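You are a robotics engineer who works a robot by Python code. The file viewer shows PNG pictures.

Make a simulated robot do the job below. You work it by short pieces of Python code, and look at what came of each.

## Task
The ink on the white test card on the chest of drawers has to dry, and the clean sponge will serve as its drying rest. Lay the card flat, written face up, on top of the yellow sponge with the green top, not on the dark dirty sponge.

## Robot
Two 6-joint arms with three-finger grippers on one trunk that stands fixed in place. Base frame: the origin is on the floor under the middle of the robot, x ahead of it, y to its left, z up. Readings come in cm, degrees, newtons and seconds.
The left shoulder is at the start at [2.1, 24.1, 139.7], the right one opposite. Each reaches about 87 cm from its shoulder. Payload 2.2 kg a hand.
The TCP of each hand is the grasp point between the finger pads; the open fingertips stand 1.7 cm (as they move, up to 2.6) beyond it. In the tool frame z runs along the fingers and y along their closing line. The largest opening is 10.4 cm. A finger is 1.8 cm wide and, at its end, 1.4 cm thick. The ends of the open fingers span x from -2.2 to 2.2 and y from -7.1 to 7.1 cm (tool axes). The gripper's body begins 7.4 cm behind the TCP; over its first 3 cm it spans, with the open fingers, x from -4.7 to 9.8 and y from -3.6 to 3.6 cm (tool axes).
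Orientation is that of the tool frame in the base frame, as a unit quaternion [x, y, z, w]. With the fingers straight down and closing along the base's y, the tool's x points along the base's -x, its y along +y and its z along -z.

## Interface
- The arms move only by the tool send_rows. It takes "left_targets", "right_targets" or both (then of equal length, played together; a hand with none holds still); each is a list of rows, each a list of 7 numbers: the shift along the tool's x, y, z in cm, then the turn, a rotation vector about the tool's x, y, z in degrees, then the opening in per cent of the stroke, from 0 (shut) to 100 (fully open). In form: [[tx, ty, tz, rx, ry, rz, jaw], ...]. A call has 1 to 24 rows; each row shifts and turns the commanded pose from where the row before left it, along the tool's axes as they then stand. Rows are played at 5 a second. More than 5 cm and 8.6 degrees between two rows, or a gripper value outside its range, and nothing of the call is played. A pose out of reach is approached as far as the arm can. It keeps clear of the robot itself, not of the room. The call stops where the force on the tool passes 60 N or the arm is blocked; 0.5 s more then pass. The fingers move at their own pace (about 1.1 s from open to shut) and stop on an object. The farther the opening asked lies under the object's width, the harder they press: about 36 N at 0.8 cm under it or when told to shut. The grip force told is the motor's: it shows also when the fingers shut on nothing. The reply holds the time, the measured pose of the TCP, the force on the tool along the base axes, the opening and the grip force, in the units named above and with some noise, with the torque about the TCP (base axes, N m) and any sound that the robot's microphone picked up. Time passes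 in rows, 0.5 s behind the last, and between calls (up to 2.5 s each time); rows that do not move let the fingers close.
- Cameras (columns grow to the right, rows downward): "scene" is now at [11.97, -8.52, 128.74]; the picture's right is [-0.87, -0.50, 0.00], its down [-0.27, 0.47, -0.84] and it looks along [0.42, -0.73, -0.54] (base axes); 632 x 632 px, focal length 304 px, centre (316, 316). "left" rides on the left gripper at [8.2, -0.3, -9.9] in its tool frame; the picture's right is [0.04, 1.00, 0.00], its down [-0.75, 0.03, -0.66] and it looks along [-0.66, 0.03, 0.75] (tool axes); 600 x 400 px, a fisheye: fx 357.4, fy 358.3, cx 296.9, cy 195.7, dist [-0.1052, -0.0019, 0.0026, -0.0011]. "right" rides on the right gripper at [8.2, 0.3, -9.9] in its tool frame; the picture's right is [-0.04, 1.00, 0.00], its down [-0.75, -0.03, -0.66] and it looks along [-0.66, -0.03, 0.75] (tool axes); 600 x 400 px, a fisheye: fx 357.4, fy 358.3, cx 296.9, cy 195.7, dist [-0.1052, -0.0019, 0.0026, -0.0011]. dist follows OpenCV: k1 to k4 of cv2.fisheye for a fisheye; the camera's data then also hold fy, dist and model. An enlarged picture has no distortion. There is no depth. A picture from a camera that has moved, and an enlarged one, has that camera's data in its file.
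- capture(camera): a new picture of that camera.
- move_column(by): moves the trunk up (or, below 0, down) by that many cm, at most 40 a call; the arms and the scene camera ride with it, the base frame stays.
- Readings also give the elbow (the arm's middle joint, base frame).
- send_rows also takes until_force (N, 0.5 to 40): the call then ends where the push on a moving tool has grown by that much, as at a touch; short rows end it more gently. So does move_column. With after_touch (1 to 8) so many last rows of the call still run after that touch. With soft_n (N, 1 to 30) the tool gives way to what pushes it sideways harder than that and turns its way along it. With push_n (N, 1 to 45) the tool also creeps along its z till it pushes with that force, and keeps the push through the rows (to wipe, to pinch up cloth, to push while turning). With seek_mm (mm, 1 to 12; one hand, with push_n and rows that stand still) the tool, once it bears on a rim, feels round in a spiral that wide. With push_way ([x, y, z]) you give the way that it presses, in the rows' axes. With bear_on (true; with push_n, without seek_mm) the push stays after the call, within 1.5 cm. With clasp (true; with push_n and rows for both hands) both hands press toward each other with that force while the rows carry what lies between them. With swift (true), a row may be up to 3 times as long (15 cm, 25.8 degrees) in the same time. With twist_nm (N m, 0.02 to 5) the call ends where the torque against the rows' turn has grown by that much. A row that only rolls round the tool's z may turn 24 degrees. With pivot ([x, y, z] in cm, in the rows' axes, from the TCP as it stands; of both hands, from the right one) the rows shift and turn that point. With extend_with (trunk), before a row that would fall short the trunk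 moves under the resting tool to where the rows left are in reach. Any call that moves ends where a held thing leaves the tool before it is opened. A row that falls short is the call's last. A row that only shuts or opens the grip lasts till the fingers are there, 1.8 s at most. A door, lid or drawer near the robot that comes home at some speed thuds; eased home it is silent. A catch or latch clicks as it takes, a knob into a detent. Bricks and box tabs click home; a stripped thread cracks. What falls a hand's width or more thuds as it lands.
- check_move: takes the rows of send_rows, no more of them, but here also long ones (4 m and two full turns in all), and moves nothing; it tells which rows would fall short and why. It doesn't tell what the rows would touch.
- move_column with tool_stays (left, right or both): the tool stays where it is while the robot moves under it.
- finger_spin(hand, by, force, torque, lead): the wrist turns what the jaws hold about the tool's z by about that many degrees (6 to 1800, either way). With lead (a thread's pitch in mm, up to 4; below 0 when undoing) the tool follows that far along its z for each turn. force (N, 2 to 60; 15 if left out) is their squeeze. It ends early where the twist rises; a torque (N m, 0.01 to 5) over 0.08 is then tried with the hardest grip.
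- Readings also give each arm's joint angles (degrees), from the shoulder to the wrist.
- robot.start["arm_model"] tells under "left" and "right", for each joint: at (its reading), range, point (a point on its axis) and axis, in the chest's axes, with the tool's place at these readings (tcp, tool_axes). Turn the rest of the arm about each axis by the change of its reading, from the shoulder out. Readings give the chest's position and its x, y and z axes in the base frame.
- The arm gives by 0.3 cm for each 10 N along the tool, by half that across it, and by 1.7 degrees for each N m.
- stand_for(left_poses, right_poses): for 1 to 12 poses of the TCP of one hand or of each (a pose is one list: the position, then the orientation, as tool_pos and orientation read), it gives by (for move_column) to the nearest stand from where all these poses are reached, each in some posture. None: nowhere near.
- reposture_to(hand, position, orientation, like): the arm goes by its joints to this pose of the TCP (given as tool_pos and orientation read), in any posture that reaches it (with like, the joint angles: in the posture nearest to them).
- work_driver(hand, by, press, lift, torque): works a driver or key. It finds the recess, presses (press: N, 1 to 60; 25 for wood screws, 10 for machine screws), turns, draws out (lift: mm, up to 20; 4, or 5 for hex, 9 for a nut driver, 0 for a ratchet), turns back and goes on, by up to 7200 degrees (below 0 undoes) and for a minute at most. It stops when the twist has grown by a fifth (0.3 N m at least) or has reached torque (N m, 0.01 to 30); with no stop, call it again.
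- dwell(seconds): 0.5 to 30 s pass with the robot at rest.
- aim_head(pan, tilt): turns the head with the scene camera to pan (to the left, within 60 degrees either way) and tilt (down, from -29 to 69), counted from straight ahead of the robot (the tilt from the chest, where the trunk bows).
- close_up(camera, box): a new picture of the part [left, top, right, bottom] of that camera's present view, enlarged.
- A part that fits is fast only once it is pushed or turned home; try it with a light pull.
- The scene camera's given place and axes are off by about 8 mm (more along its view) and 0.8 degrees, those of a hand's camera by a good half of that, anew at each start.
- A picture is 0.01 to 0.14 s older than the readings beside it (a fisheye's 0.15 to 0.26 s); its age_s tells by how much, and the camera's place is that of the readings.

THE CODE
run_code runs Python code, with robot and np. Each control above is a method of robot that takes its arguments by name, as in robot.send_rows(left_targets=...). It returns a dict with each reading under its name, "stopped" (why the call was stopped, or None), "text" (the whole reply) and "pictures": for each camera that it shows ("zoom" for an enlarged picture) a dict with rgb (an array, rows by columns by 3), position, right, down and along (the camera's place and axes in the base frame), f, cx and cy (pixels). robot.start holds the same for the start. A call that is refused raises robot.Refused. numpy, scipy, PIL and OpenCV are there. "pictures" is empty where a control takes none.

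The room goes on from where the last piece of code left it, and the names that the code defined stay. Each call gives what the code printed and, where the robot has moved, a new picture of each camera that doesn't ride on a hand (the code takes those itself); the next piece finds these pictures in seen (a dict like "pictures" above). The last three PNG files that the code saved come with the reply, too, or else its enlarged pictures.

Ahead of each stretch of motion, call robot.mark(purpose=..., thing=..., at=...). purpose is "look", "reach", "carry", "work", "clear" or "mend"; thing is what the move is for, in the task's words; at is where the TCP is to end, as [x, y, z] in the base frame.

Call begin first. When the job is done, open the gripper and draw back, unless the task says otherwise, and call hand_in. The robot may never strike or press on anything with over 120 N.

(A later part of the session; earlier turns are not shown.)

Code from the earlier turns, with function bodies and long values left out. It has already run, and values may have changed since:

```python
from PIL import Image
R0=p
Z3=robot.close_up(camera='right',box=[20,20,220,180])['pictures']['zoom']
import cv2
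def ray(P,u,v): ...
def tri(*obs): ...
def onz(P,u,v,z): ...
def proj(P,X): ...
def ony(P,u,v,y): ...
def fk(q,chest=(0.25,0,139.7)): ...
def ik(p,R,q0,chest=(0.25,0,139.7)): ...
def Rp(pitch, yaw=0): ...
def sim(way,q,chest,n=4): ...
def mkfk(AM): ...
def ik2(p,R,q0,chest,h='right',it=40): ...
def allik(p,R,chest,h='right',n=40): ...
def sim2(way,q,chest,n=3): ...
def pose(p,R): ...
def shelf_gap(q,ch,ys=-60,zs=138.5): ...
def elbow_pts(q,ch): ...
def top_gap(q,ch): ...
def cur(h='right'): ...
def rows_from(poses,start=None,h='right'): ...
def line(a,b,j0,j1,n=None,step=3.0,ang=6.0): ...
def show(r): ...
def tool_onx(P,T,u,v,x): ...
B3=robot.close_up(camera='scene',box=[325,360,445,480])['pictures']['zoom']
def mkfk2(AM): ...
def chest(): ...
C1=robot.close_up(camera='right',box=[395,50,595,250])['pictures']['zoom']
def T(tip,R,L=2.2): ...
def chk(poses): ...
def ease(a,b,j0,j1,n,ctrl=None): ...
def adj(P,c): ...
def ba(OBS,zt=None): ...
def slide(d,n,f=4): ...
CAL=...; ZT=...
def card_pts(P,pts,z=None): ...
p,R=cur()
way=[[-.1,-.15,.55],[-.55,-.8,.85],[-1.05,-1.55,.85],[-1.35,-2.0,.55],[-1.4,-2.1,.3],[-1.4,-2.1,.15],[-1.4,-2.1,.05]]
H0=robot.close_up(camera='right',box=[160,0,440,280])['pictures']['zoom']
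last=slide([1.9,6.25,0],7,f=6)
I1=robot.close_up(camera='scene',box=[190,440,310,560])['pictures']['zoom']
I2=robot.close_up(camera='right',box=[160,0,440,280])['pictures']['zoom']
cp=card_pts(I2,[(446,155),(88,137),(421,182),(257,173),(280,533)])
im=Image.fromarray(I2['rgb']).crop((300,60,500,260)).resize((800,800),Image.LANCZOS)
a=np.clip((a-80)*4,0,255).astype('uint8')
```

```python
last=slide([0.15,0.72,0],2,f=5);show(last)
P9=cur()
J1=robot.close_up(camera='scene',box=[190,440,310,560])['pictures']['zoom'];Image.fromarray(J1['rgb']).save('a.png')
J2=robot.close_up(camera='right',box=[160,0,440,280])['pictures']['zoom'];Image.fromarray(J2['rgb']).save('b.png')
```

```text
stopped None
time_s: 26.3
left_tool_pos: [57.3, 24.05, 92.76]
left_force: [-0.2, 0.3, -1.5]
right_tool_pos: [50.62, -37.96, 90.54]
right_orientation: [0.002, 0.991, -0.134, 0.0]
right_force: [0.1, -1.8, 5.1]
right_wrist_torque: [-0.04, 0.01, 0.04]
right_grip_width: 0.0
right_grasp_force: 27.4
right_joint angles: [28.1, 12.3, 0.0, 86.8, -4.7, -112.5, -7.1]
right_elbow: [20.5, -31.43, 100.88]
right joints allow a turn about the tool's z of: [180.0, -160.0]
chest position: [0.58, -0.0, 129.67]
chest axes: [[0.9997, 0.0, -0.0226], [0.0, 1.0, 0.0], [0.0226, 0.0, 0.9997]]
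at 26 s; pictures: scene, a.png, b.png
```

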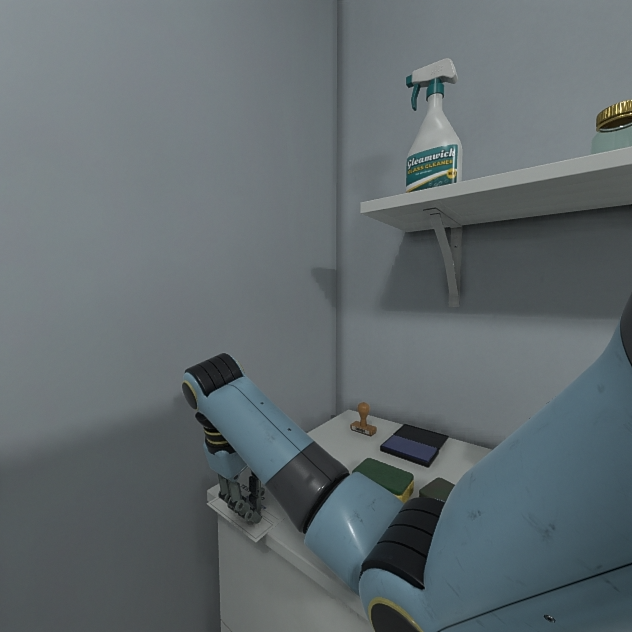

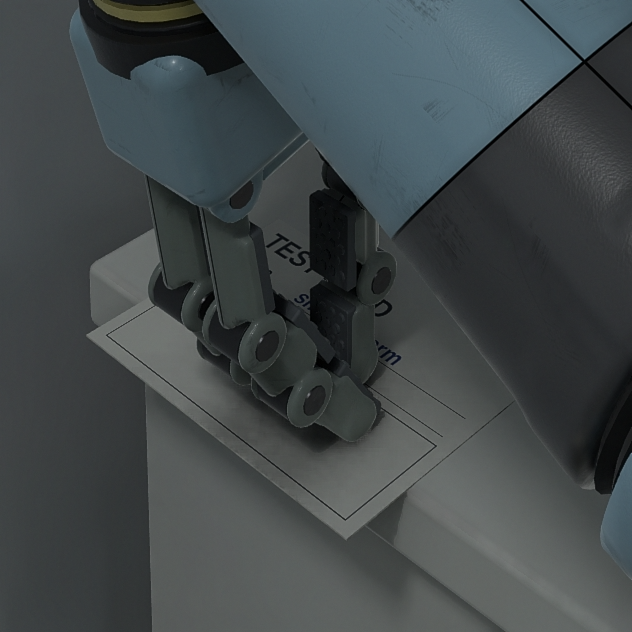

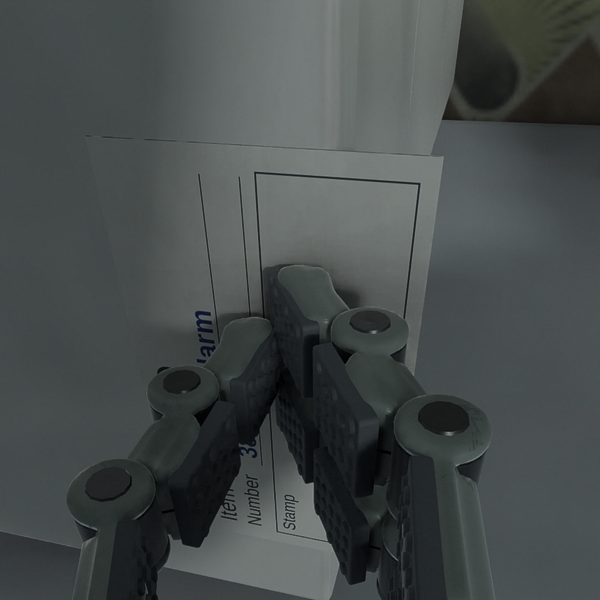

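```python
cp=card_pts(J2,[(444,156),(85,136),(419,183),(255,172),(277,532)]);print(cp,np.degrees(np.arctan2(*(cp[4]-cp[3])[::-1])))
from scipy.interpolate import PchipInterpolator
def finger(j,side):
    # outline points (tool y,z); side +1 = the pair
    pts=[(0,2.2),(0.35,0.9),(0.7,-0.3),(0.4,2.6),(0.9,2.75),(1.35,2.5)]
    for c in((2.75,-2.95),(1.9,-0.07)):
        pts+=[(c[0]+.9*np.cos(a),c[1]+.9*np.sin(a)) for a in np.linspace(0,2*np.pi,12,endpoint=False)]
    pts=np.array(pts)-[2.15,-7.74];a=np.radians(34.2*j/100)
    o=np.c_[pts[:,0]*np.cos(a)+pts[:,1]*np.sin(a),-pts[:,0]*np.sin(a)+pts[:,1]*np.cos(a)]+[2.15,-7.74]
    return np.c_[np.zeros(len(o)),side*o[:,0],o[:,1]]
def spline(keys,ts):
    K=np.array(keys,float);f=PchipInterpolator(ts,K)
    return [(*T(k[:3],Rp(k[3],k[4])),float(np.clip(k[5],0,100))) for k in f(np.arange(1,ts[-1]+1))]
p,R=cur();tip=p+2.2*R[:,2]
keys=[[*tip,74.6,0,0],[tip[0],tip[1],tip[2]+.6,74.4,0,0],[51.2,-37.7,90.2,66,0,0],[53.2,-35.2,90.3,46,0,12],[54.7,-34.4,89.2,27,0,24],[55,-34.5,88.1,17,0,24],[55,-35.0,87.9,14,0,24]]
poses=spline(keys,[0,1,3,7,11,14,16])
for pp,RR_,j in poses:
    o=[]
    for s in(1,-1):
        X=pp+finger(j,s)@RR_.T
        o.append(np.hypot(np.maximum(X[:,1]+35.3,0),X[:,2]-87.8).min().round(2))
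    print((pp+2.2*RR_[:,2]),round(j),o)
rows=rows_from(poses);print(robot.check_move(right_targets=rows)['text'])
```

```text
[array([ 46.03, -35.23]), array([ 45.93, -42.84]), array([ 46.55, -35.65]), array([ 46.5 , -39.03]), array([ 58.34, -39.24])] -1.0337731601065339
[ 50.62 -38.54  89.02] 0 [np.float64(0.45), np.float64(0.93)]
[ 50.82 -38.25  89.75] 0 [np.float64(1.13), np.float64(1.69)]
[ 51.2 -37.7  90.2] 0 [np.float64(1.53), np.float64(2.2)]
[ 51.63 -37.09  90.25] 1 [np.float64(1.48), np.float64(2.31)]
[ 52.16 -36.35  90.28] 4 [np.float64(1.31), np.float64(2.49)]
[ 52.71 -35.67  90.29] 8 [np.float64(1.19), np.float64(2.71)]
[ 53.2 -35.2  90.3] 12 [np.float64(1.26), np.float64(2.91)]
[ 53.65 -34.9   90.19] 16 [np.float64(1.29), np.float64(2.99)]
[ 54.09 -34.65  89.91] 20 [np.float64(1.27), np.float64(2.95)]
[ 54.46 -34.47  89.55] 23 [np.float64(1.31), np.float64(2.81)]
[ 54.7 -34.4  89.2] 24 [np.float64(1.37), np.float64(2.59)]
[ 54.85 -34.41  88.81] 24 [np.float64(1.33), np.float64(2.26)]
[ 54.96 -34.45  88.38] 24 [np.float64(1.42), np.float64(1.88)]
[ 55.  -34.5  88.1] 24 [np.float64(1.53), np.float64(1.63)]
[ 55.   -34.68  87.96] 24 [np.float64(1.51), np.float64(1.5)]
[ 55.  -35.   87.9] 24 [np.float64(1.42), np.float64(1.45)]
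every row is in reach
at 26 s; pictures: scene
```

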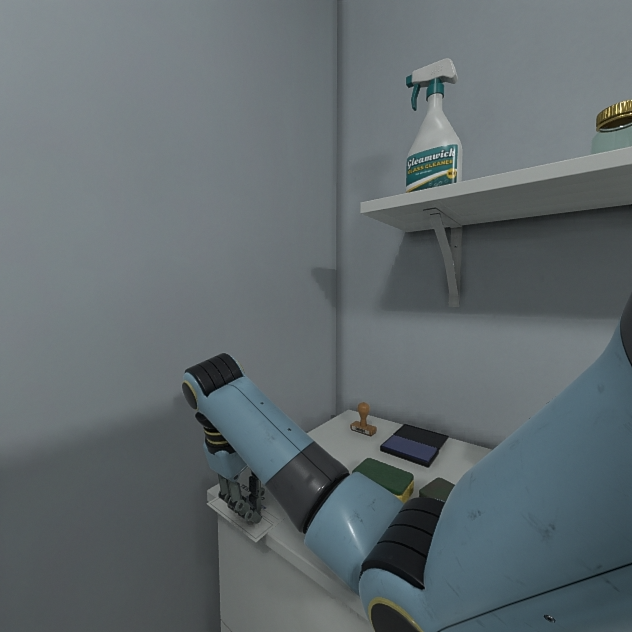

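```python
robot.mark(purpose='reach',thing='white test card',at=[55,-34.3,88.4])
last=robot.send_rows(right_targets=rows);show(last)
P10=cur();print('tip',P10[0]+2.2*P10[1][:,2],P10[1])
K0=robot.capture(camera='right')['pictures']['right'];Image.fromarray(K0['rgb']).save('c.png')
K1=robot.close_up(camera='scene',box=[170,440,290,560])['pictures']['zoom'];Image.fromarray(K1['rgb']).save('a.png')
K2=robot.close_up(camera='right',box=[170,0,420,250])['pictures']['zoom'];Image.fromarray(K2['rgb']).save('b.png')
```

```text
stopped None
time_s: 29.9
left_tool_pos: [57.33, 24.04, 92.74]
left_force: [-0.2, 0.0, 0.0]
right_tool_pos: [55.03, -32.97, 88.28]
right_orientation: [-0.002, 0.788, -0.616, 0.001]
right_force: [0.0, -0.2, 0.6]
right_wrist_torque: [-0.02, 0.01, -0.02]
right_grip_width: 2.32
right_grasp_force: 0.1
right_joint angles: [38.8, -10.9, 0.0, 36.5, -83.1, -94.5, 16.9]
right_elbow: [25.33, -17.65, 104.86]
right joints allow a turn about the tool's z of: [150.0, -190.0]
chest position: [0.64, -0.01, 129.67]
chest axes: [[0.9997, 0.0, -0.0231], [0.0, 1.0, 0.0001], [0.0231, -0.0001, 0.9997]]
tip [ 55.04 -35.1   87.75] [[-1.   -0.    0.  ]
 [-0.    0.24 -0.97]
 [ 0.   -0.97 -0.24]]
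at 30 s; pictures: scene, c.png, a.png, b.png
```

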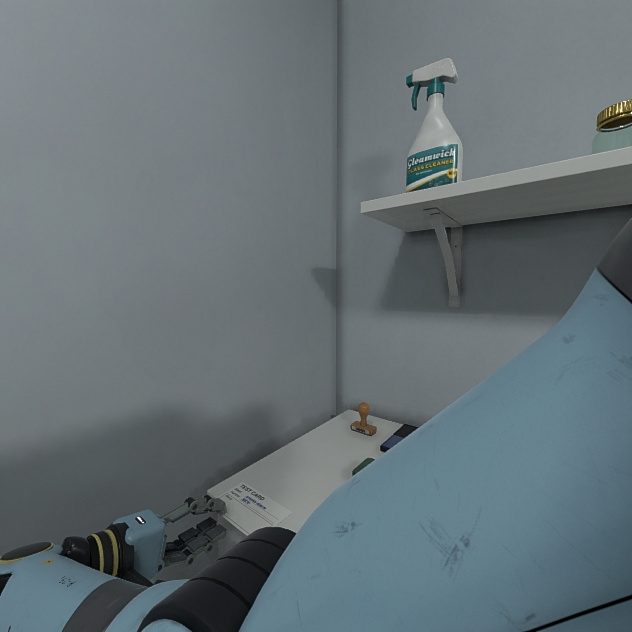

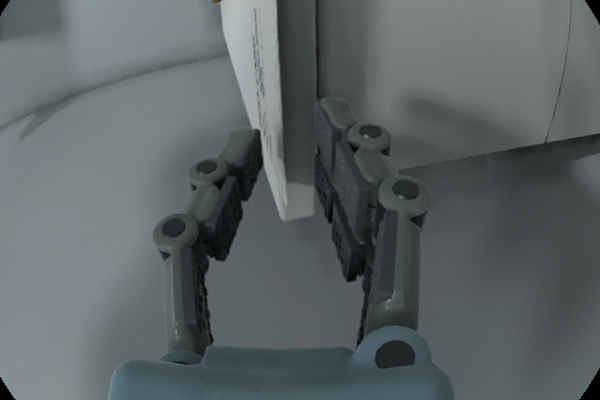

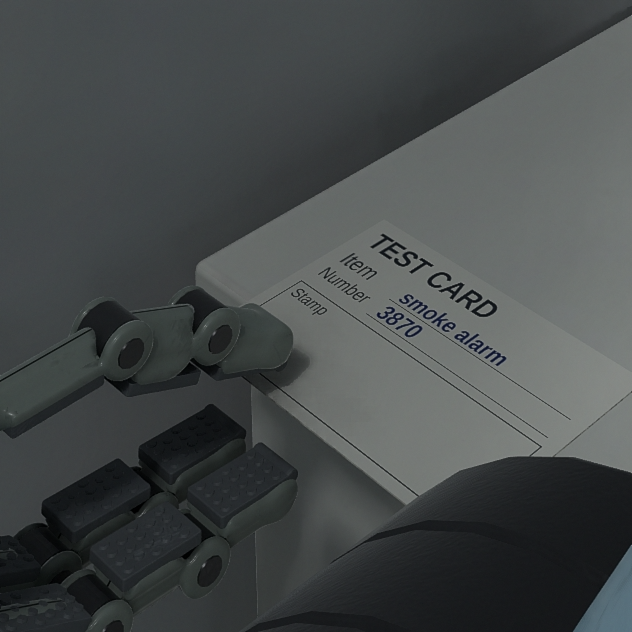

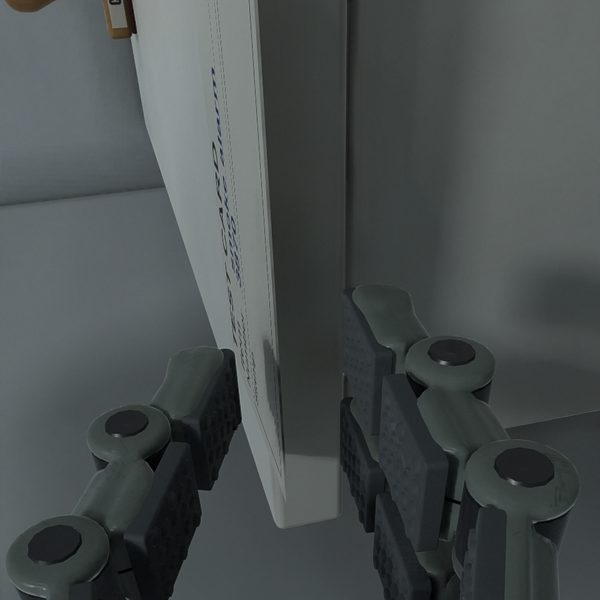

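```python
print([ony(adj(K2,CAL),*p,-35.35) for p in[(279,360),(284,500),(258,5)]])
print('slab corner',tri((adj(K2,CAL),279,527),(adj(C1,CAL),66,553)))
goal=T([55,-36.55,87.95],Rp(14))
poses=ease(cur(),goal,24,24,4)+[(*goal,12),(*goal,0),(*goal,0)]
rows=rows_from(poses)
robot.mark(purpose='reach',thing='white test card',at=[float(x) for x in goal[0]])
last=robot.send_rows(right_targets=rows);show(last)
P11=cur();print('tip',P11[0]+2.2*P11[1][:,2])
M1=robot.close_up(camera='scene',box=[170,440,290,560])['pictures']['zoom'];Image.fromarray(M1['rgb']).save('a.png')
M2=robot.close_up(camera='right',box=[170,0,420,250])['pictures']['zoom'];Image.fromarray(M2['rgb']).save('b.png')
```

```text
[array([ 54.18, -35.35,  88.07]), array([ 58.17, -35.35,  88.17]), array([ 48.08, -35.35,  88.03])]
slab corner (array([ 61.75, -37.84,  88.04]), [0.13, 0.13])
stopped None
time_s: 32.3
left_tool_pos: [57.32, 24.06, 92.74]
left_force: [-0.9, -0.4, 0.0]
left_mean force: [0.07, 0.04, 0.08]
right_tool_pos: [55.03, -34.28, 88.79]
right_orientation: [0.001, 0.789, -0.615, -0.002]
right_force: [0.4, 1.0, 1.1]
right_mean force: [-0.17, 0.05, 0.26]
right_wrist_torque: [0.0, -0.03, -0.01]
right_grip_width: 0.18
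right_grasp_force: 31.9
right_joint angles: [38.2, -9.8, 0.0, 38.9, -82.3, -94.2, 15.2]
right_elbow: [25.33, -18.36, 104.52]
right joints allow a turn about the tool's z of: [150.0, -180.0]
chest position: [0.63, -0.0, 129.67]
chest axes: [[0.9997, 0.0, -0.023], [0.0, 1.0, 0.0], [0.023, 0.0, 0.9997]]
tip [ 55.02 -36.41  88.25]
at 32 s; pictures: scene, a.png, b.png
```

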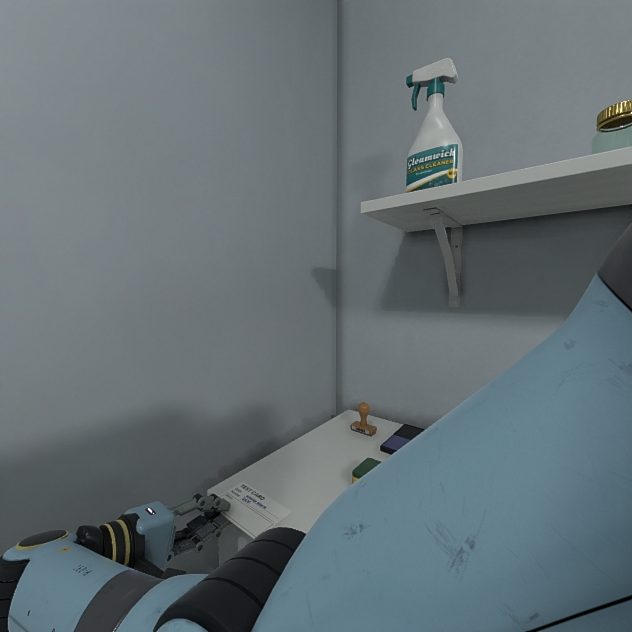

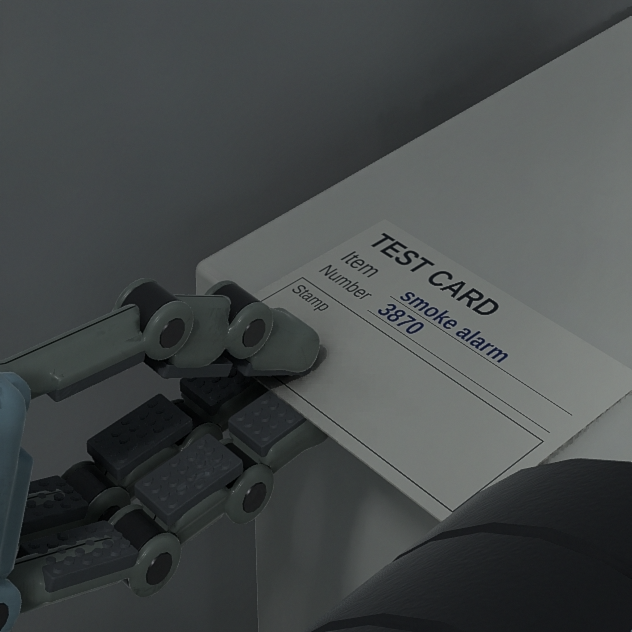

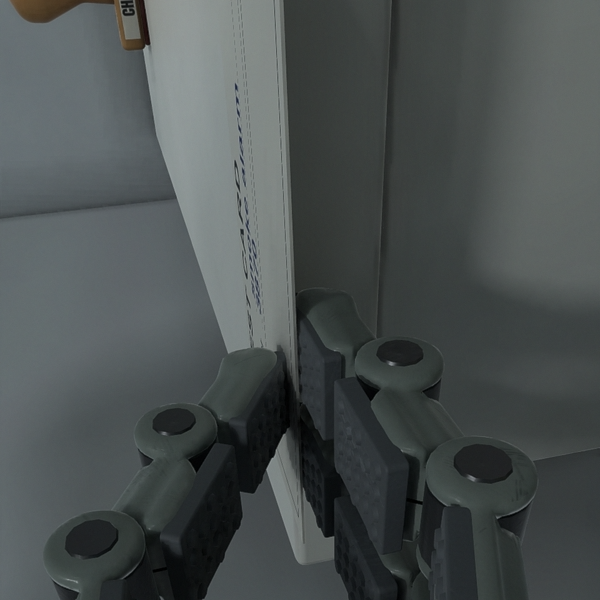

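```python
p,R=cur();tip=p+2.2*R[:,2]
keys=[[*tip,14,0,0],[tip[0],tip[1],tip[2]+.6,14,0,0],[54.8,tip[1]-.05,91.6,14,0,0],[52.5,-39,95,14,0,0],[46.5,-45.5,96.5,14,.5,0],[40.8,-51.5,95.8,14,1,0],[39.8,-52.6,94.9,14,1,0]]
poses=spline(keys,[0,1,4,7,11,15,17])
rows=rows_from(poses);c=robot.check_move(right_targets=rows)['text'];print(c)
q=np.array(last['right_joint angles']);ch=chest();g=[]
for pp,RR_,j in poses:
    q,e=ik2(pp,RR_,q,ch);g.append(round(float(top_gap(q,ch)),1))
print(g)
if c.startswith('every') and min(g)>3:
    robot.mark(purpose='carry',thing='white test card',at=[float(x) for x in poses[-1][0]])
    last=robot.send_rows(right_targets=rows);show(last)
    P12=cur();print('tip',P12[0]+2.2*P12[1][:,2])
    N0=robot.capture(camera='right')['pictures']['right'];Image.fromarray(N0['rgb']).save('c.png')
    N1=robot.close_up(camera='scene',box=[315,405,435,525])['pictures']['zoom'];Image.fromarray(N1['rgb']).save('a.png')
    N2=robot.close_up(camera='right',box=[200,0,450,250])['pictures']['zoom'];Image.fromarray(N2['rgb']).save('b.png')
```

```text
every row is in reach
[17.6, 17.5, 17.4, 17.3, 17.0, 16.3, 15.4, 14.4, 13.0, 11.4, 9.8, 8.1, 6.3, 5.0, 4.4, 4.3, 4.4]
stopped None
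time_s: 36.1
left_tool_pos: [57.31, 24.04, 92.75]
left_force: [-0.5, -1.6, -0.2]
right_tool_pos: [39.91, -50.6, 94.99]
right_orientation: [-0.006, 0.789, -0.614, 0.007]
right_force: [-0.4, -0.1, 0.3]
right_wrist_torque: [0.01, -0.01, 0.01]
right_grip_width: 0.13
right_grasp_force: 31.1
right_joint angles: [5.2, 10.5, 0.0, 99.1, -65.5, -93.7, -12.1]
right_elbow: [7.91, -30.55, 96.37]
right joints allow a turn about the tool's z of: [180.0, -160.0]
chest position: [0.61, -0.02, 129.67]
chest axes: [[0.9997, 0.0, -0.0228], [0.0, 1.0, 0.0001], [0.0228, -0.0001, 0.9997]]
tip [ 39.95 -52.73  94.45]
at 36 s; pictures: scene, c.png, a.png, b.png
```

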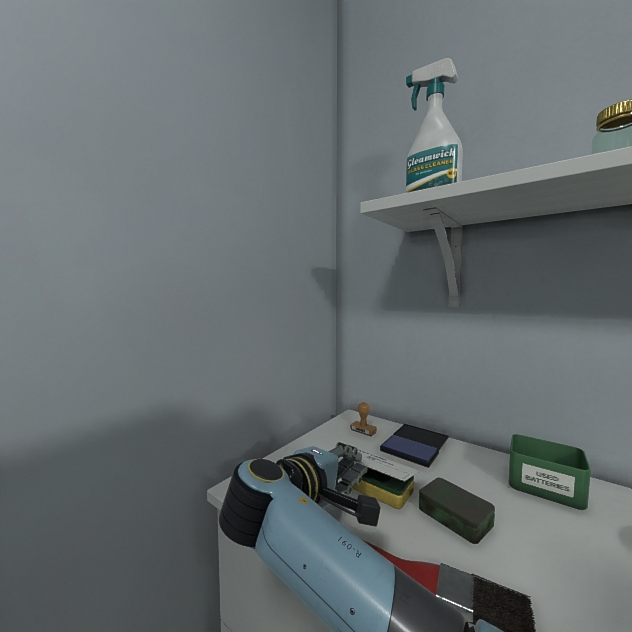

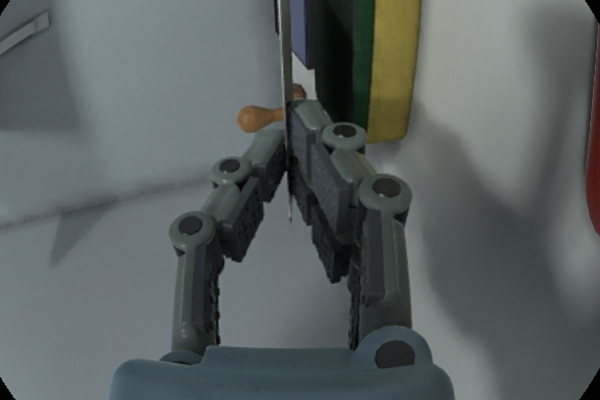

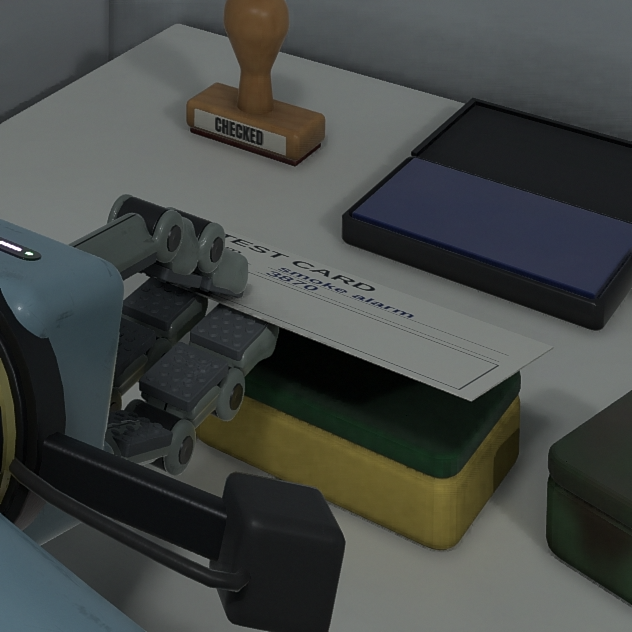

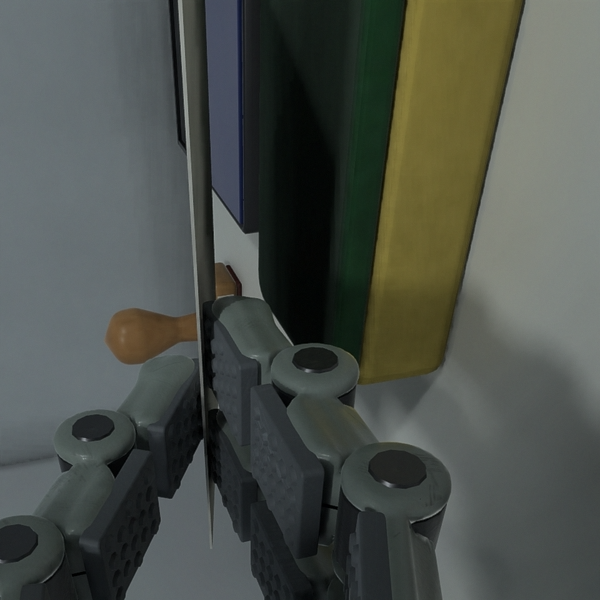

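```python
a=adj(N2,CAL)
for z in (87.8,88.05): print('bottom front',z,[onz(a,*p,z) for p in[(523,5),(480,210),(455,315)]])
for y in (-53.5,-53.9): print('top front',y,[ony(a,*p,y) for p in[(362,5),(337,270)]],'seam',[ony(a,*p,y) for p in[(406,5),(373,270)]])
print('top back',[ony(a,*p,-60) for p in[(259,120),(259,260)]])
print('right end',onz(a,440,372,88))
p,R=P12
def onplane(P,u,v,p0,n):
    o,d=ray(P,u,v);return o+d*((p0-o)@n)/(d@n)
print('card corner A',ony(a,212,548,-51.75))
n1=dict(N1);n1['position']=np.array(N1['position'])+[.65,-1.1,0]
print('card B,C',onplane(n1,471,401,p,R[:,1]),onplane(n1,554,348,p,R[:,1]))
print('sponge bottom',[onz(n1,*q_,87.8) for q_ in[(215,447),(420,545),(465,540),(517,465)]])
b3=dict(B3);b3['position']=np.array(B3['position'])+[.65,-1.1,0]
print('brush top',ony(b3,132,430,-42.2),ony(b3,250,440,-42.6),'end',ony(b3,80,455,-41.8))
print('hole',tri((adj(R0,CAL),226,70),(b3,132,430)))
```

```text
bottom front 87.8 [array([ 33.38, -54.35,  87.8 ]), array([ 37.15, -54.28,  87.8 ]), array([ 39.78, -54.36,  87.8 ])]
bottom front 88.05 [array([ 33.32, -53.99,  88.05]), array([ 36.99, -53.92,  88.05]), array([ 39.55, -53.99,  88.05])]
top front -53.5 [array([ 33.05, -53.5 ,  91.43]), array([ 37.67, -53.5 ,  91.47])] seam [array([ 33.1 , -53.5 ,  90.63]), array([ 37.79, -53.5 ,  90.64])]
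top front -53.9 [array([ 33.11, -53.9 ,  91.25]), array([ 37.87, -53.9 ,  91.3 ])] seam [array([ 33.16, -53.9 ,  90.43]), array([ 38.  , -53.9 ,  90.44])]
top back [array([ 36.33, -60.  ,  91.24]), array([ 40.24, -60.  ,  91.23])]
right end [ 41.31 -54.18  88.  ]
card corner A [ 43.5  -51.75  94.9 ]
card B,C [ 30.9  -51.64  94.73] [ 30.88 -58.46  93.01]
sponge bottom [array([ 40.75, -54.  ,  87.8 ]), array([ 33.32, -53.96,  87.8 ]), array([ 32.31, -55.04,  87.8 ]), array([ 32.34, -59.51,  87.8 ])]
brush top [ 35.04 -42.2   89.31] [ 31.97 -42.6   89.88] end [ 36.33 -41.8   88.39]
hole (array([ 34.9 , -41.98,  89.44]), [0.0, 0.0])
at 36 s; pictures: none, as the robot has not moved
```

```python
goal=T([39.7,-53.35,92.1],Rp(14,1))
poses=ease(cur(),goal,0,0,7,ctrl=goal[0]+[0,0,1.4])
robot.mark(purpose='carry',thing='white test card',at=[float(x) for x in goal[0]])
last=robot.send_rows(right_targets=rows_from(poses),until_force=4);show(last)
P13=cur();print('tip',P13[0]+2.2*P13[1][:,2])
O0=robot.capture(camera='right')['pictures']['right'];Image.fromarray(O0['rgb']).save('c.png')
O1=robot.close_up(camera='scene',box=[315,415,435,535])['pictures']['zoom'];Image.fromarray(O1['rgb']).save('a.png')
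O2=robot.close_up(camera='right',box=[200,0,450,250])['pictures']['zoom'];Image.fromarray(O2['rgb']).save('b.png')
```

```text
stopped None
time_s: 38.3
left_tool_pos: [57.32, 24.05, 92.75]
left_force: [0.1, -0.7, 0.0]
right_tool_pos: [39.42, -50.96, 92.91]
right_orientation: [-0.006, 0.788, -0.616, 0.004]
right_force: [-0.5, -0.9, -1.3]
right_wrist_torque: [-0.04, 0.01, -0.04]
right_grip_width: 0.13
right_grasp_force: 32.0
right_joint angles: [4.3, 10.8, 0.0, 95.9, -65.3, -92.3, -8.6]
right_elbow: [7.3, -30.36, 96.03]
right joints allow a turn about the tool's z of: [180.0, -160.0]
chest position: [0.62, -0.01, 129.67]
chest axes: [[0.9997, 0.0, -0.0229], [0.0, 1.0, 0.0001], [0.0229, -0.0001, 0.9997]]
tip [ 39.45 -53.09  92.38]
at 38 s; pictures: scene, c.png, a.png, b.png
```

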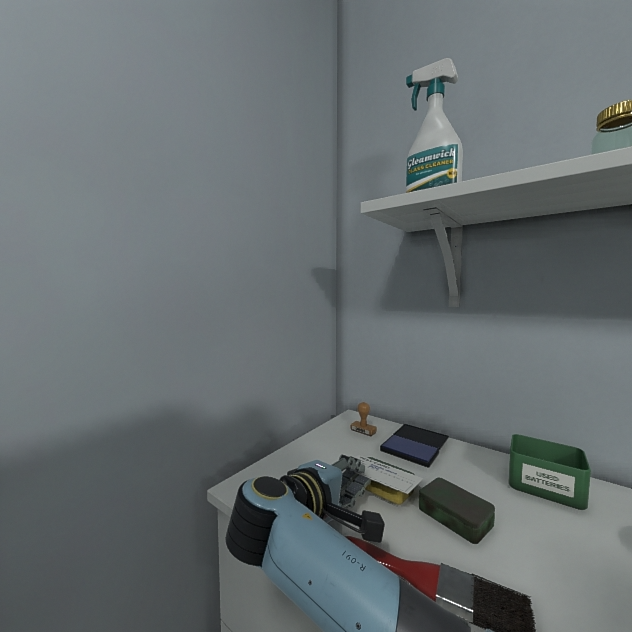

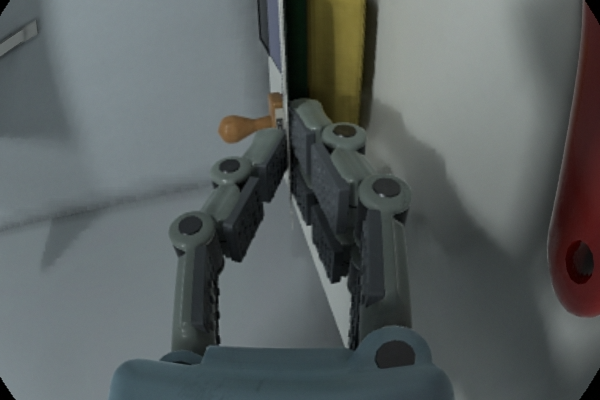

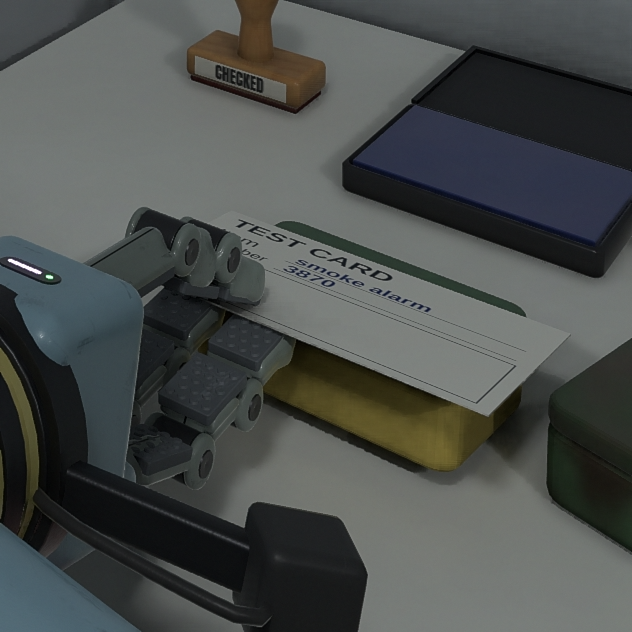

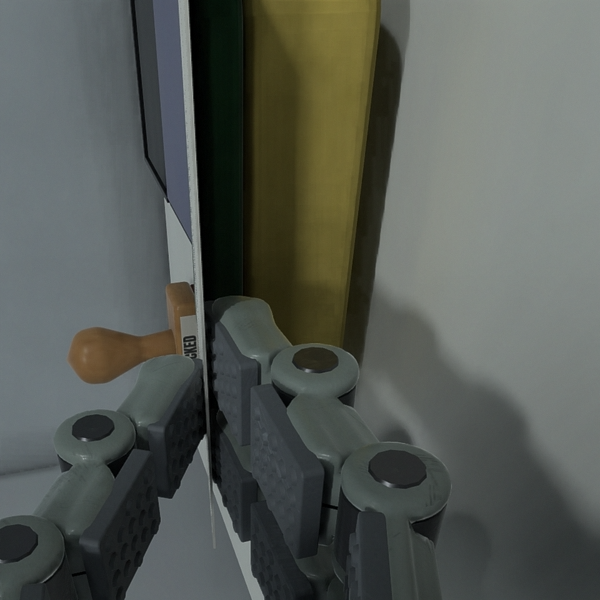

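```python
def bright(rgb,g=1.8): return (255*np.clip(rgb/255.*g,0,1)**.75).astype('uint8')
Q1=robot.close_up(camera='scene',box=[335,430,441,536])['pictures']['zoom'];Image.fromarray(bright(Q1['rgb'])).resize((1264,1264),Image.LANCZOS).save('a.png')
Q2=robot.close_up(camera='right',box=[260,20,400,160])['pictures']['zoom'];Image.fromarray(bright(Q2['rgb'])).save('b.png')
im=Image.new('RGB',(1200,600));im.paste(Image.fromarray(bright(N2['rgb'])),(0,0));im.paste(Image.fromarray(bright(O2['rgb'])),(600,0));im.save('c.png')
a=adj(O2,CAL)
for y in (-53.9,-54.3): print(y,'bottom front',[ony(a,*p,y) for p in[(380,30),(362,190),(345,330)]],'seam',[ony(a,*p,y) for p in[(246,5),(245,290)]])
print('far bottom',[onz(a,*p,88.05) for p in[(402,70),(385,200),(368,320)]])
```

```text
-53.9 bottom front [array([ 33.13, -53.9 ,  88.94]), array([ 35.75, -53.9 ,  88.95]), array([ 38.8 , -53.9 ,  88.98])] seam [array([ 32.65, -53.9 ,  91.28]), array([ 37.49, -53.9 ,  91.32])]
-54.3 bottom front [array([ 33.2 , -54.3 ,  88.75]), array([ 35.9 , -54.3 ,  88.76]), array([ 39.05, -54.3 ,  88.8 ])] seam [array([ 32.7 , -54.3 ,  91.17]), array([ 37.7 , -54.3 ,  91.21])]
far bottom [array([ 33.92, -54.66,  88.05]), array([ 36.29, -54.65,  88.05]), array([ 39.12, -54.69,  88.05])]
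at 38 s; pictures: a.png, b.png, c.png
```

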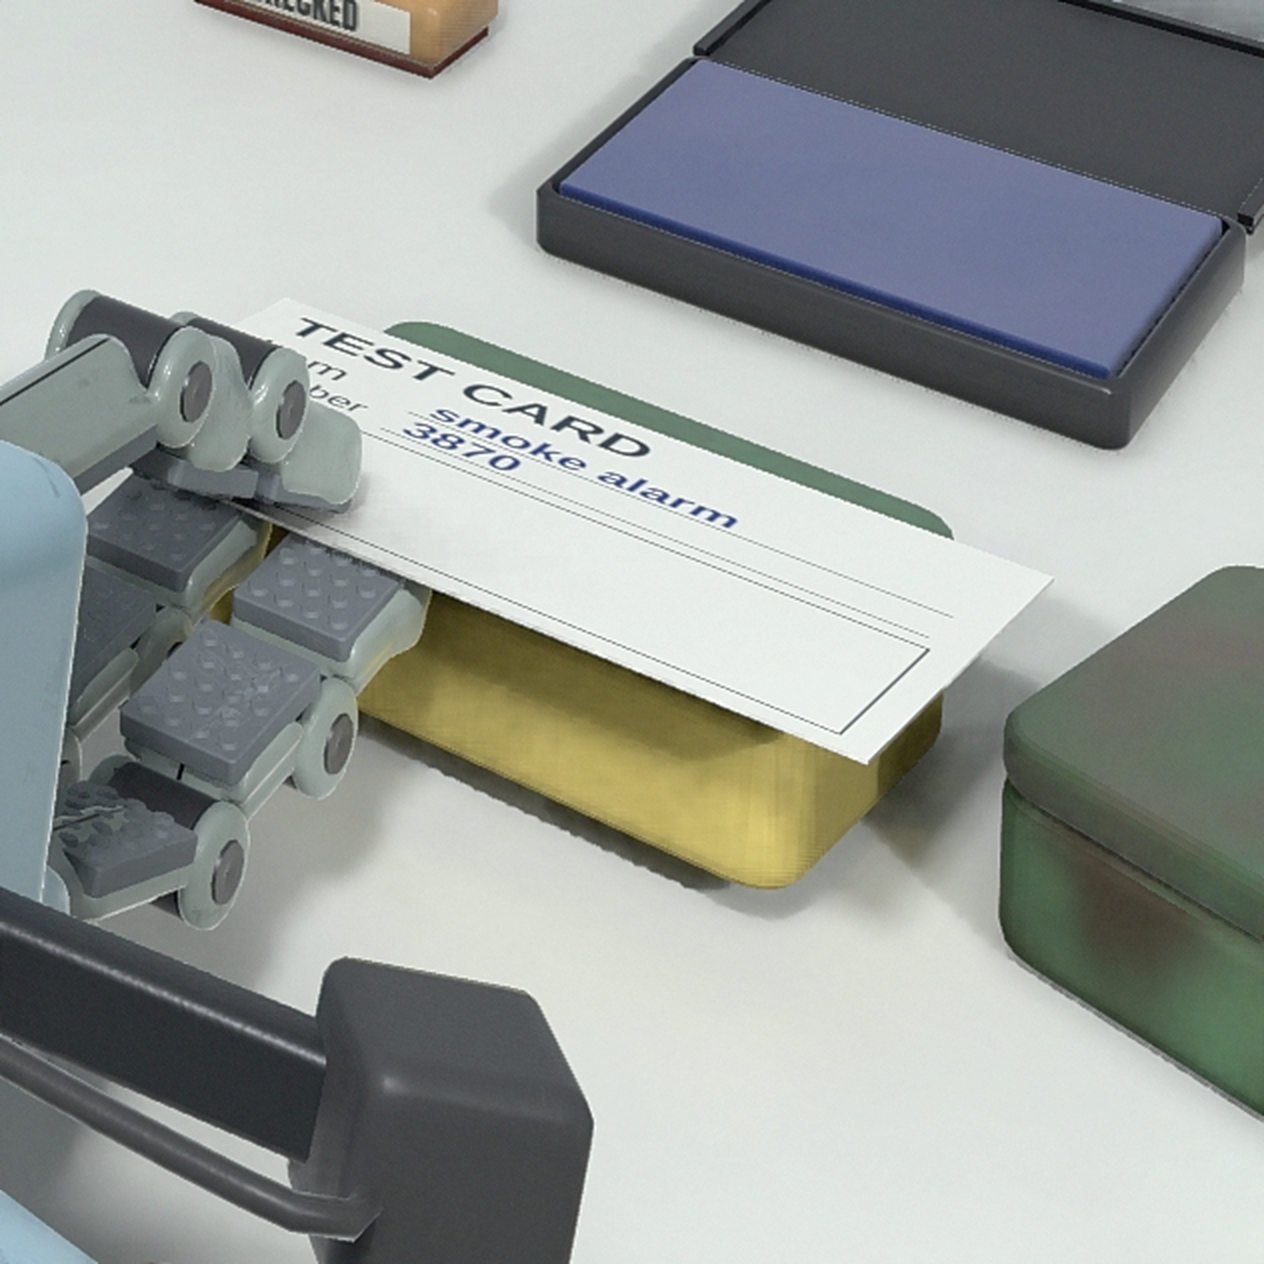

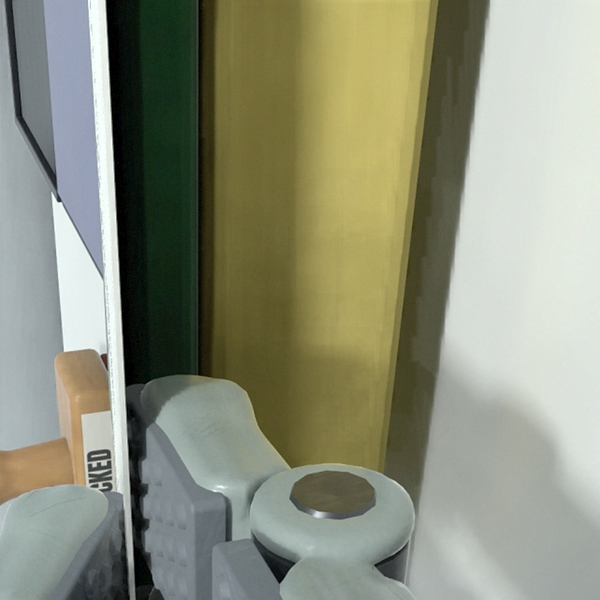

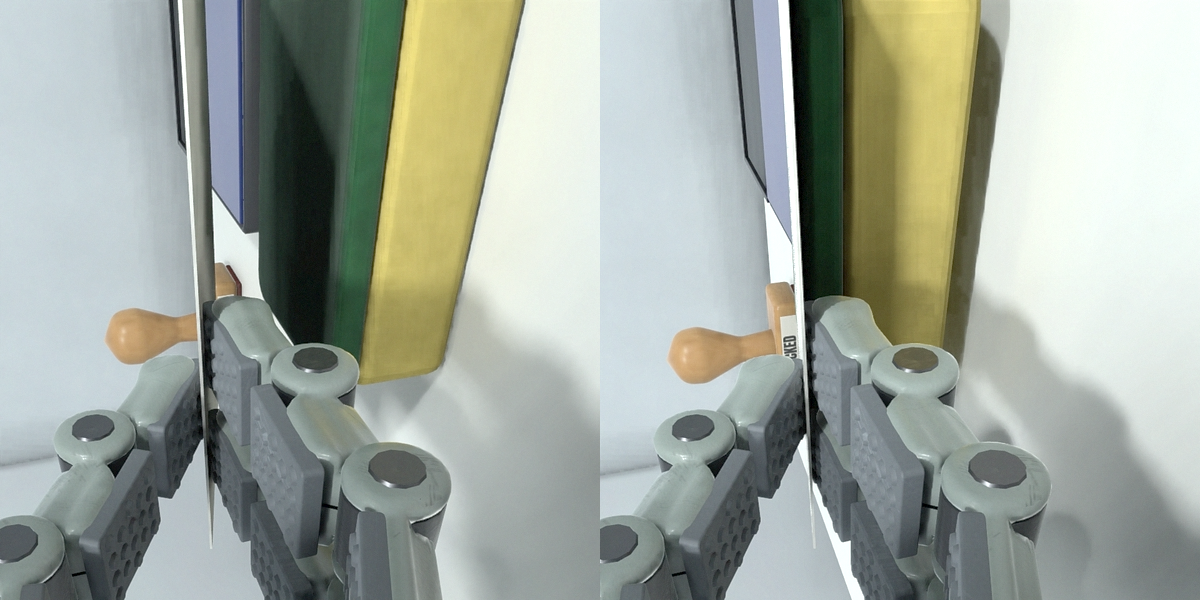

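```python
p,R=cur()
poses=[(p+np.array([0,-.02*k,-.04*k]),R,j) for k,j in zip(range(1,7),(5,10,15,20,24,27))]
robot.mark(purpose='clear',thing='white test card',at=[float(x) for x in poses[-1][0]])
last=robot.send_rows(right_targets=rows_from(poses));show(last)
P14=cur();print('tip',P14[0]+2.2*P14[1][:,2])
U1=robot.close_up(camera='scene',box=[315,415,435,535])['pictures']['zoom'];Image.fromarray(bright(U1['rgb'],1.5)).save('a.png')
U2=robot.close_up(camera='right',box=[200,0,450,250])['pictures']['zoom'];Image.fromarray(bright(U2['rgb'],1.5)).save('b.png')
```

```text
stopped None
time_s: 40.7
left_tool_pos: [57.32, 24.04, 92.75]
left_force: [0.6, -0.4, -0.3]
right_tool_pos: [39.42, -51.28, 92.57]
right_orientation: [-0.006, 0.789, -0.614, 0.005]
right_force: [-1.1, -0.3, 0.2]
right_wrist_torque: [-0.01, -0.01, -0.02]
right_grip_width: 2.85
right_grasp_force: 0.0
right_joint angles: [4.1, 11.1, 0.0, 95.7, -64.9, -92.2, -8.1]
right_elbow: [7.02, -30.78, 96.1]
right joints allow a turn about the tool's z of: [180.0, -160.0]
chest position: [0.62, -0.02, 129.67]
chest axes: [[0.9997, 0.0, -0.0229], [0.0, 1.0, 0.0002], [0.0229, -0.0002, 0.9997]]
tip [ 39.45 -53.41  92.03]
at 41 s; pictures: scene, a.png, b.png
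```

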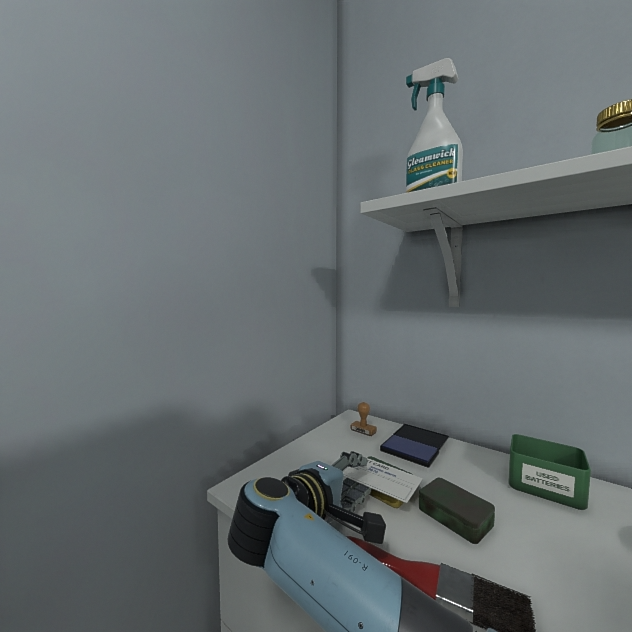

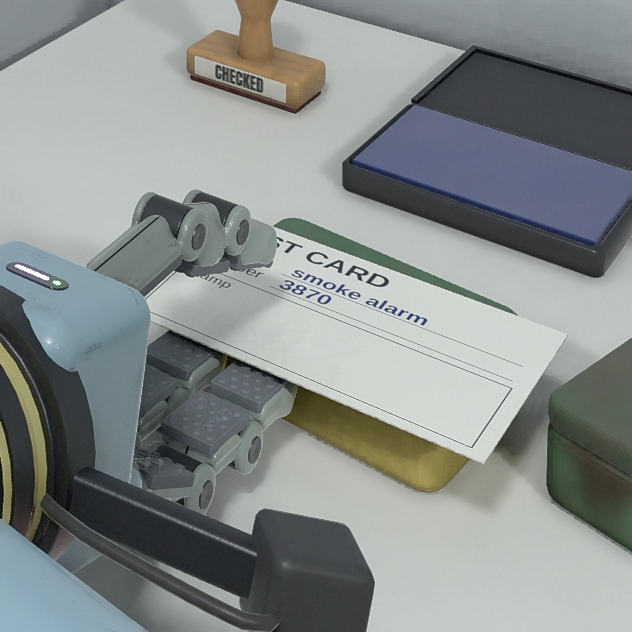

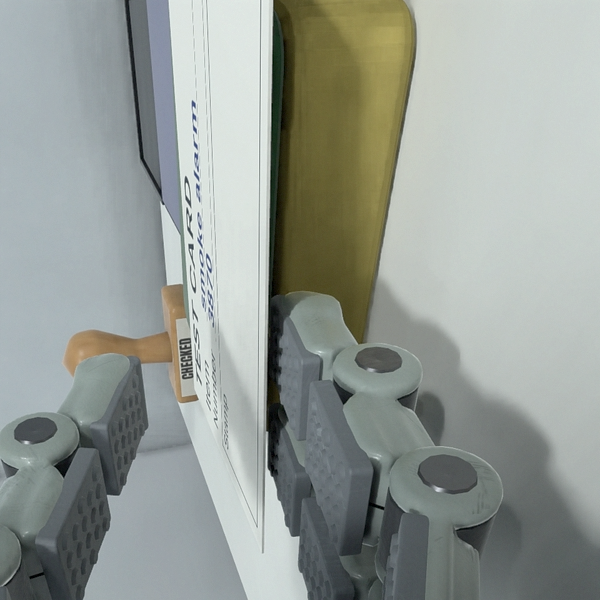

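```python
def sc(P):
    Q=dict(P);Q['position']=np.array(P['position'])+[.65,-1.1,0];return Q
u=sc(U1)
for z in (90.9,91.1):
    B_,C_=onz(u,484,463,z),onz(u,567,334,z)
    print(z,'B',B_,'C',C_,np.linalg.norm(B_-C_).round(2),'front',onz(u,165,331,z),'back',onz(u,290,229,z),'sponge back',onz(u,305,220,z),onz(u,500,302,z))
print('sponge bottom',[onz(u,*q_,87.8) for q_ in[(290,422),(410,488)]])
a=adj(U2,CAL);print('hand: sponge bottom',[onz(a,*p,88.05) for p in[(411,80),(372,310)]],'card front',[ony(a,*p,-51.8) for p in[(273,5),(265,551)]])
p,R=P14
for s in(1,-1): print((p+finger(27,s)@R.T)[:6])
```

```text
90.9 B [ 30.71 -52.37  90.9 ] C [ 30.93 -59.97  90.9 ] 7.61 front [ 41.42 -51.84  90.9 ] back [ 41.12 -59.87  90.9 ] sponge back [ 40.98 -60.76  90.9 ] [ 33.34 -60.31  90.9 ]
91.1 B [ 30.61 -52.1   91.1 ] C [ 30.83 -59.66  91.1 ] 7.56 front [ 41.25 -51.58  91.1 ] back [ 40.96 -59.56  91.1 ] sponge back [ 40.81 -60.44  91.1 ] [ 33.22 -60.    91.1 ]
sponge bottom [array([ 38.08, -54.34,  87.8 ]), array([ 33.65, -53.94,  87.8 ])]
hand: sponge bottom [array([ 33.69, -53.75,  88.05]), array([ 38.29, -54.1 ,  88.05])] card front [array([ 32.2 , -51.8 ,  91.23]), array([ 42.94, -51.8 ,  91.22])]
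[[ 39.45 -53.22  90.4 ]
 [ 39.43 -51.89  90.6 ]
 [ 39.41 -50.65  90.76]
 [ 39.45 -53.43  89.88]
 [ 39.45 -53.37  89.36]
 [ 39.45 -52.96  89.05]]
[[ 39.46 -54.02  93.55]
 [ 39.44 -52.76  94.01]
 [ 39.42 -51.59  94.46]
 [ 39.47 -54.45  93.91]
 [ 39.47 -54.65  94.4 ]
 [ 39.47 -54.44  94.87]]
at 41 s; pictures: none, as the robot has not moved
```

```python
p,R=cur();tip=p+2.2*R[:,2]
keys=[[*tip,14.2,1,27],[tip[0]+.05,tip[1]+.5,tip[2],14.2,1,27],[tip[0]+.5,tip[1]+2.7,tip[2]+.05,14.2,1,27],[41,-48.3,94,16,1,27],[43,-45,98.5,21,1,27],[43.5,-44.3,99.6,22,1,27]]
poses=spline(keys,[0,1,4,6,9,11]);rows=rows_from(poses);c=robot.check_move(right_targets=rows)['text'];print(c)
if c.startswith('every'):
    robot.mark(purpose='clear',thing='white test card',at=[float(x) for x in poses[-1][0]])
    last=robot.send_rows(right_targets=rows);show(last)
    V0=robot.capture(camera='right')['pictures']['right'];Image.fromarray(bright(V0['rgb'],1.4)).save('c.png')
    V1=robot.close_up(camera='scene',box=[315,415,435,535])['pictures']['zoom'];Image.fromarray(bright(V1['rgb'],1.4)).save('a.png')
```

```text
every row is in reach
stopped None
time_s: 43.2
left_tool_pos: [57.31, 24.06, 92.74]
left_force: [0.5, 0.4, 0.6]
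right_tool_pos: [43.63, -42.18, 100.43]
right_orientation: [-0.008, 0.828, -0.561, 0.007]
right_force: [0.0, 0.1, -0.3]
right_wrist_torque: [-0.01, 0.02, 0.03]
right_grip_width: 2.85
right_grasp_force: 0.2
right_joint angles: [14.4, -3.1, 0.0, 103.2, -72.9, -97.7, -25.1]
right_elbow: [13.24, -22.28, 97.18]
right joints allow a turn about the tool's z of: [190.0, -140.0]
chest position: [0.61, 0.01, 129.67]
chest axes: [[0.9997, 0.0, -0.0229], [0.0, 1.0, -0.0001], [0.0229, 0.0001, 0.9997]]
at 43 s; pictures: scene, c.png, a.png
```

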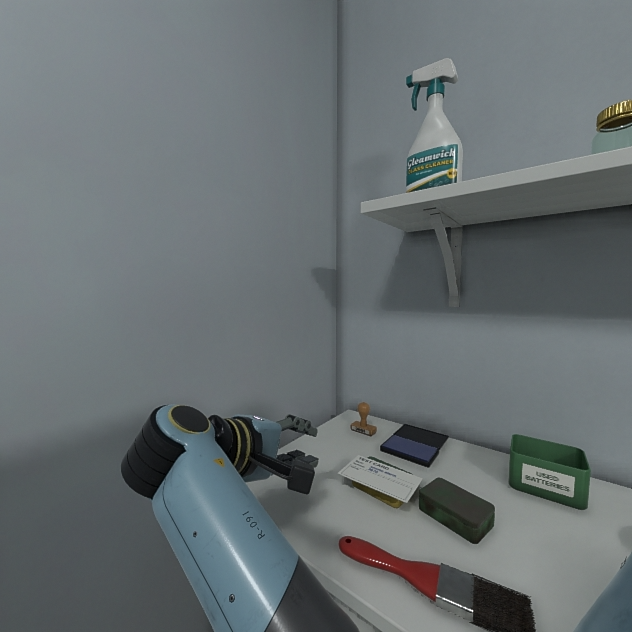

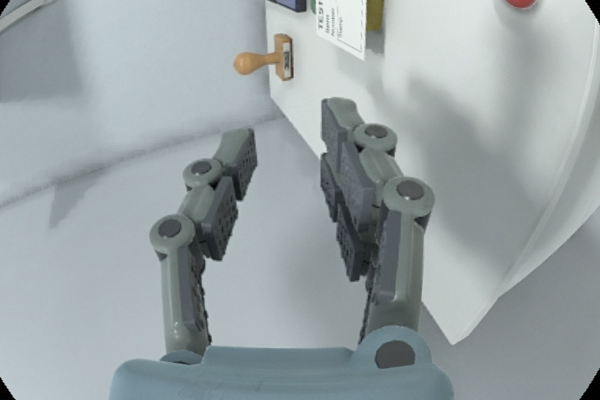

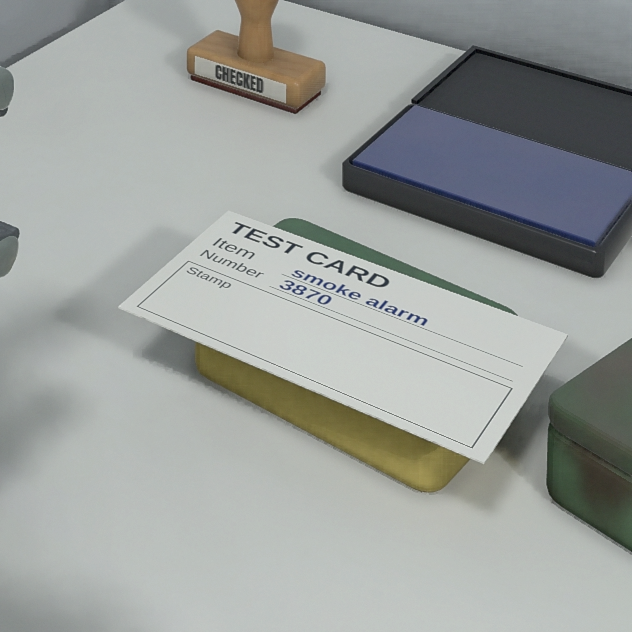

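```python
v=sc(V1)
c=np.array([onz(v,*q_,91.0) for q_ in[(118,308),(484,463),(567,334),(227,210)]]);print(c,c.mean(0),[np.linalg.norm(c[i]-c[(i+1)%4]).round(2) for i in range(4)])
print('dark sponge near side',[onz(v,*q_,91.0) for q_ in[(556,388),(600,359),(630,340)]])
```

```text
[[ 43.28 -51.79  91.  ]
 [ 30.67 -52.24  91.  ]
 [ 30.89 -59.83  91.  ]
 [ 43.54 -59.4   91.  ]] [ 37.09 -55.82  91.  ] [np.float64(12.62), np.float64(7.59), np.float64(12.65), np.float64(7.62)]
dark sponge near side [array([ 30.21, -56.89,  91.  ]), array([ 29.61, -59.19,  91.  ]), array([ 29.16, -60.8 ,  91.  ])]
at 43 s; pictures: none, as the robot has not moved
```

```python
W1=robot.close_up(camera='scene',box=[392,445,502,555])['pictures']['zoom'];Image.fromarray(bright(W1['rgb'],1.6)).resize((1264,1264),Image.LANCZOS).save('a.png')
def ortho(P,z,x0=17,x1=46,y0=-66,y1=-48,s=30):
    xs=np.linspace(x1,x0,int((x1-x0)*s));ys=np.linspace(y0,y1,int((y1-y0)*s));X,Y=np.meshgrid(xs,ys)
    D=np.stack([X,Y,np.full_like(X,z)],-1)-P['position'];w=D@P['along']
    return cv2.remap(P['rgb'],(P['cx']+P['f']*(D@P['right'])/w).astype('f4'),(P['cy']+P['f']*(D@P['down'])/w).astype('f4'),cv2.INTER_LINEAR)
W2=robot.close_up(camera='scene',box=[330,410,505,585])['pictures']['zoom']
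ims=[bright(ortho(sc(W2),91.0),1.6),bright(ortho(adj(Z3,CAL),91.0),1.6)]
Image.fromarray(np.vstack(ims)).save('b.png')
```

```text
at 43 s; pictures: a.png, b.png
```

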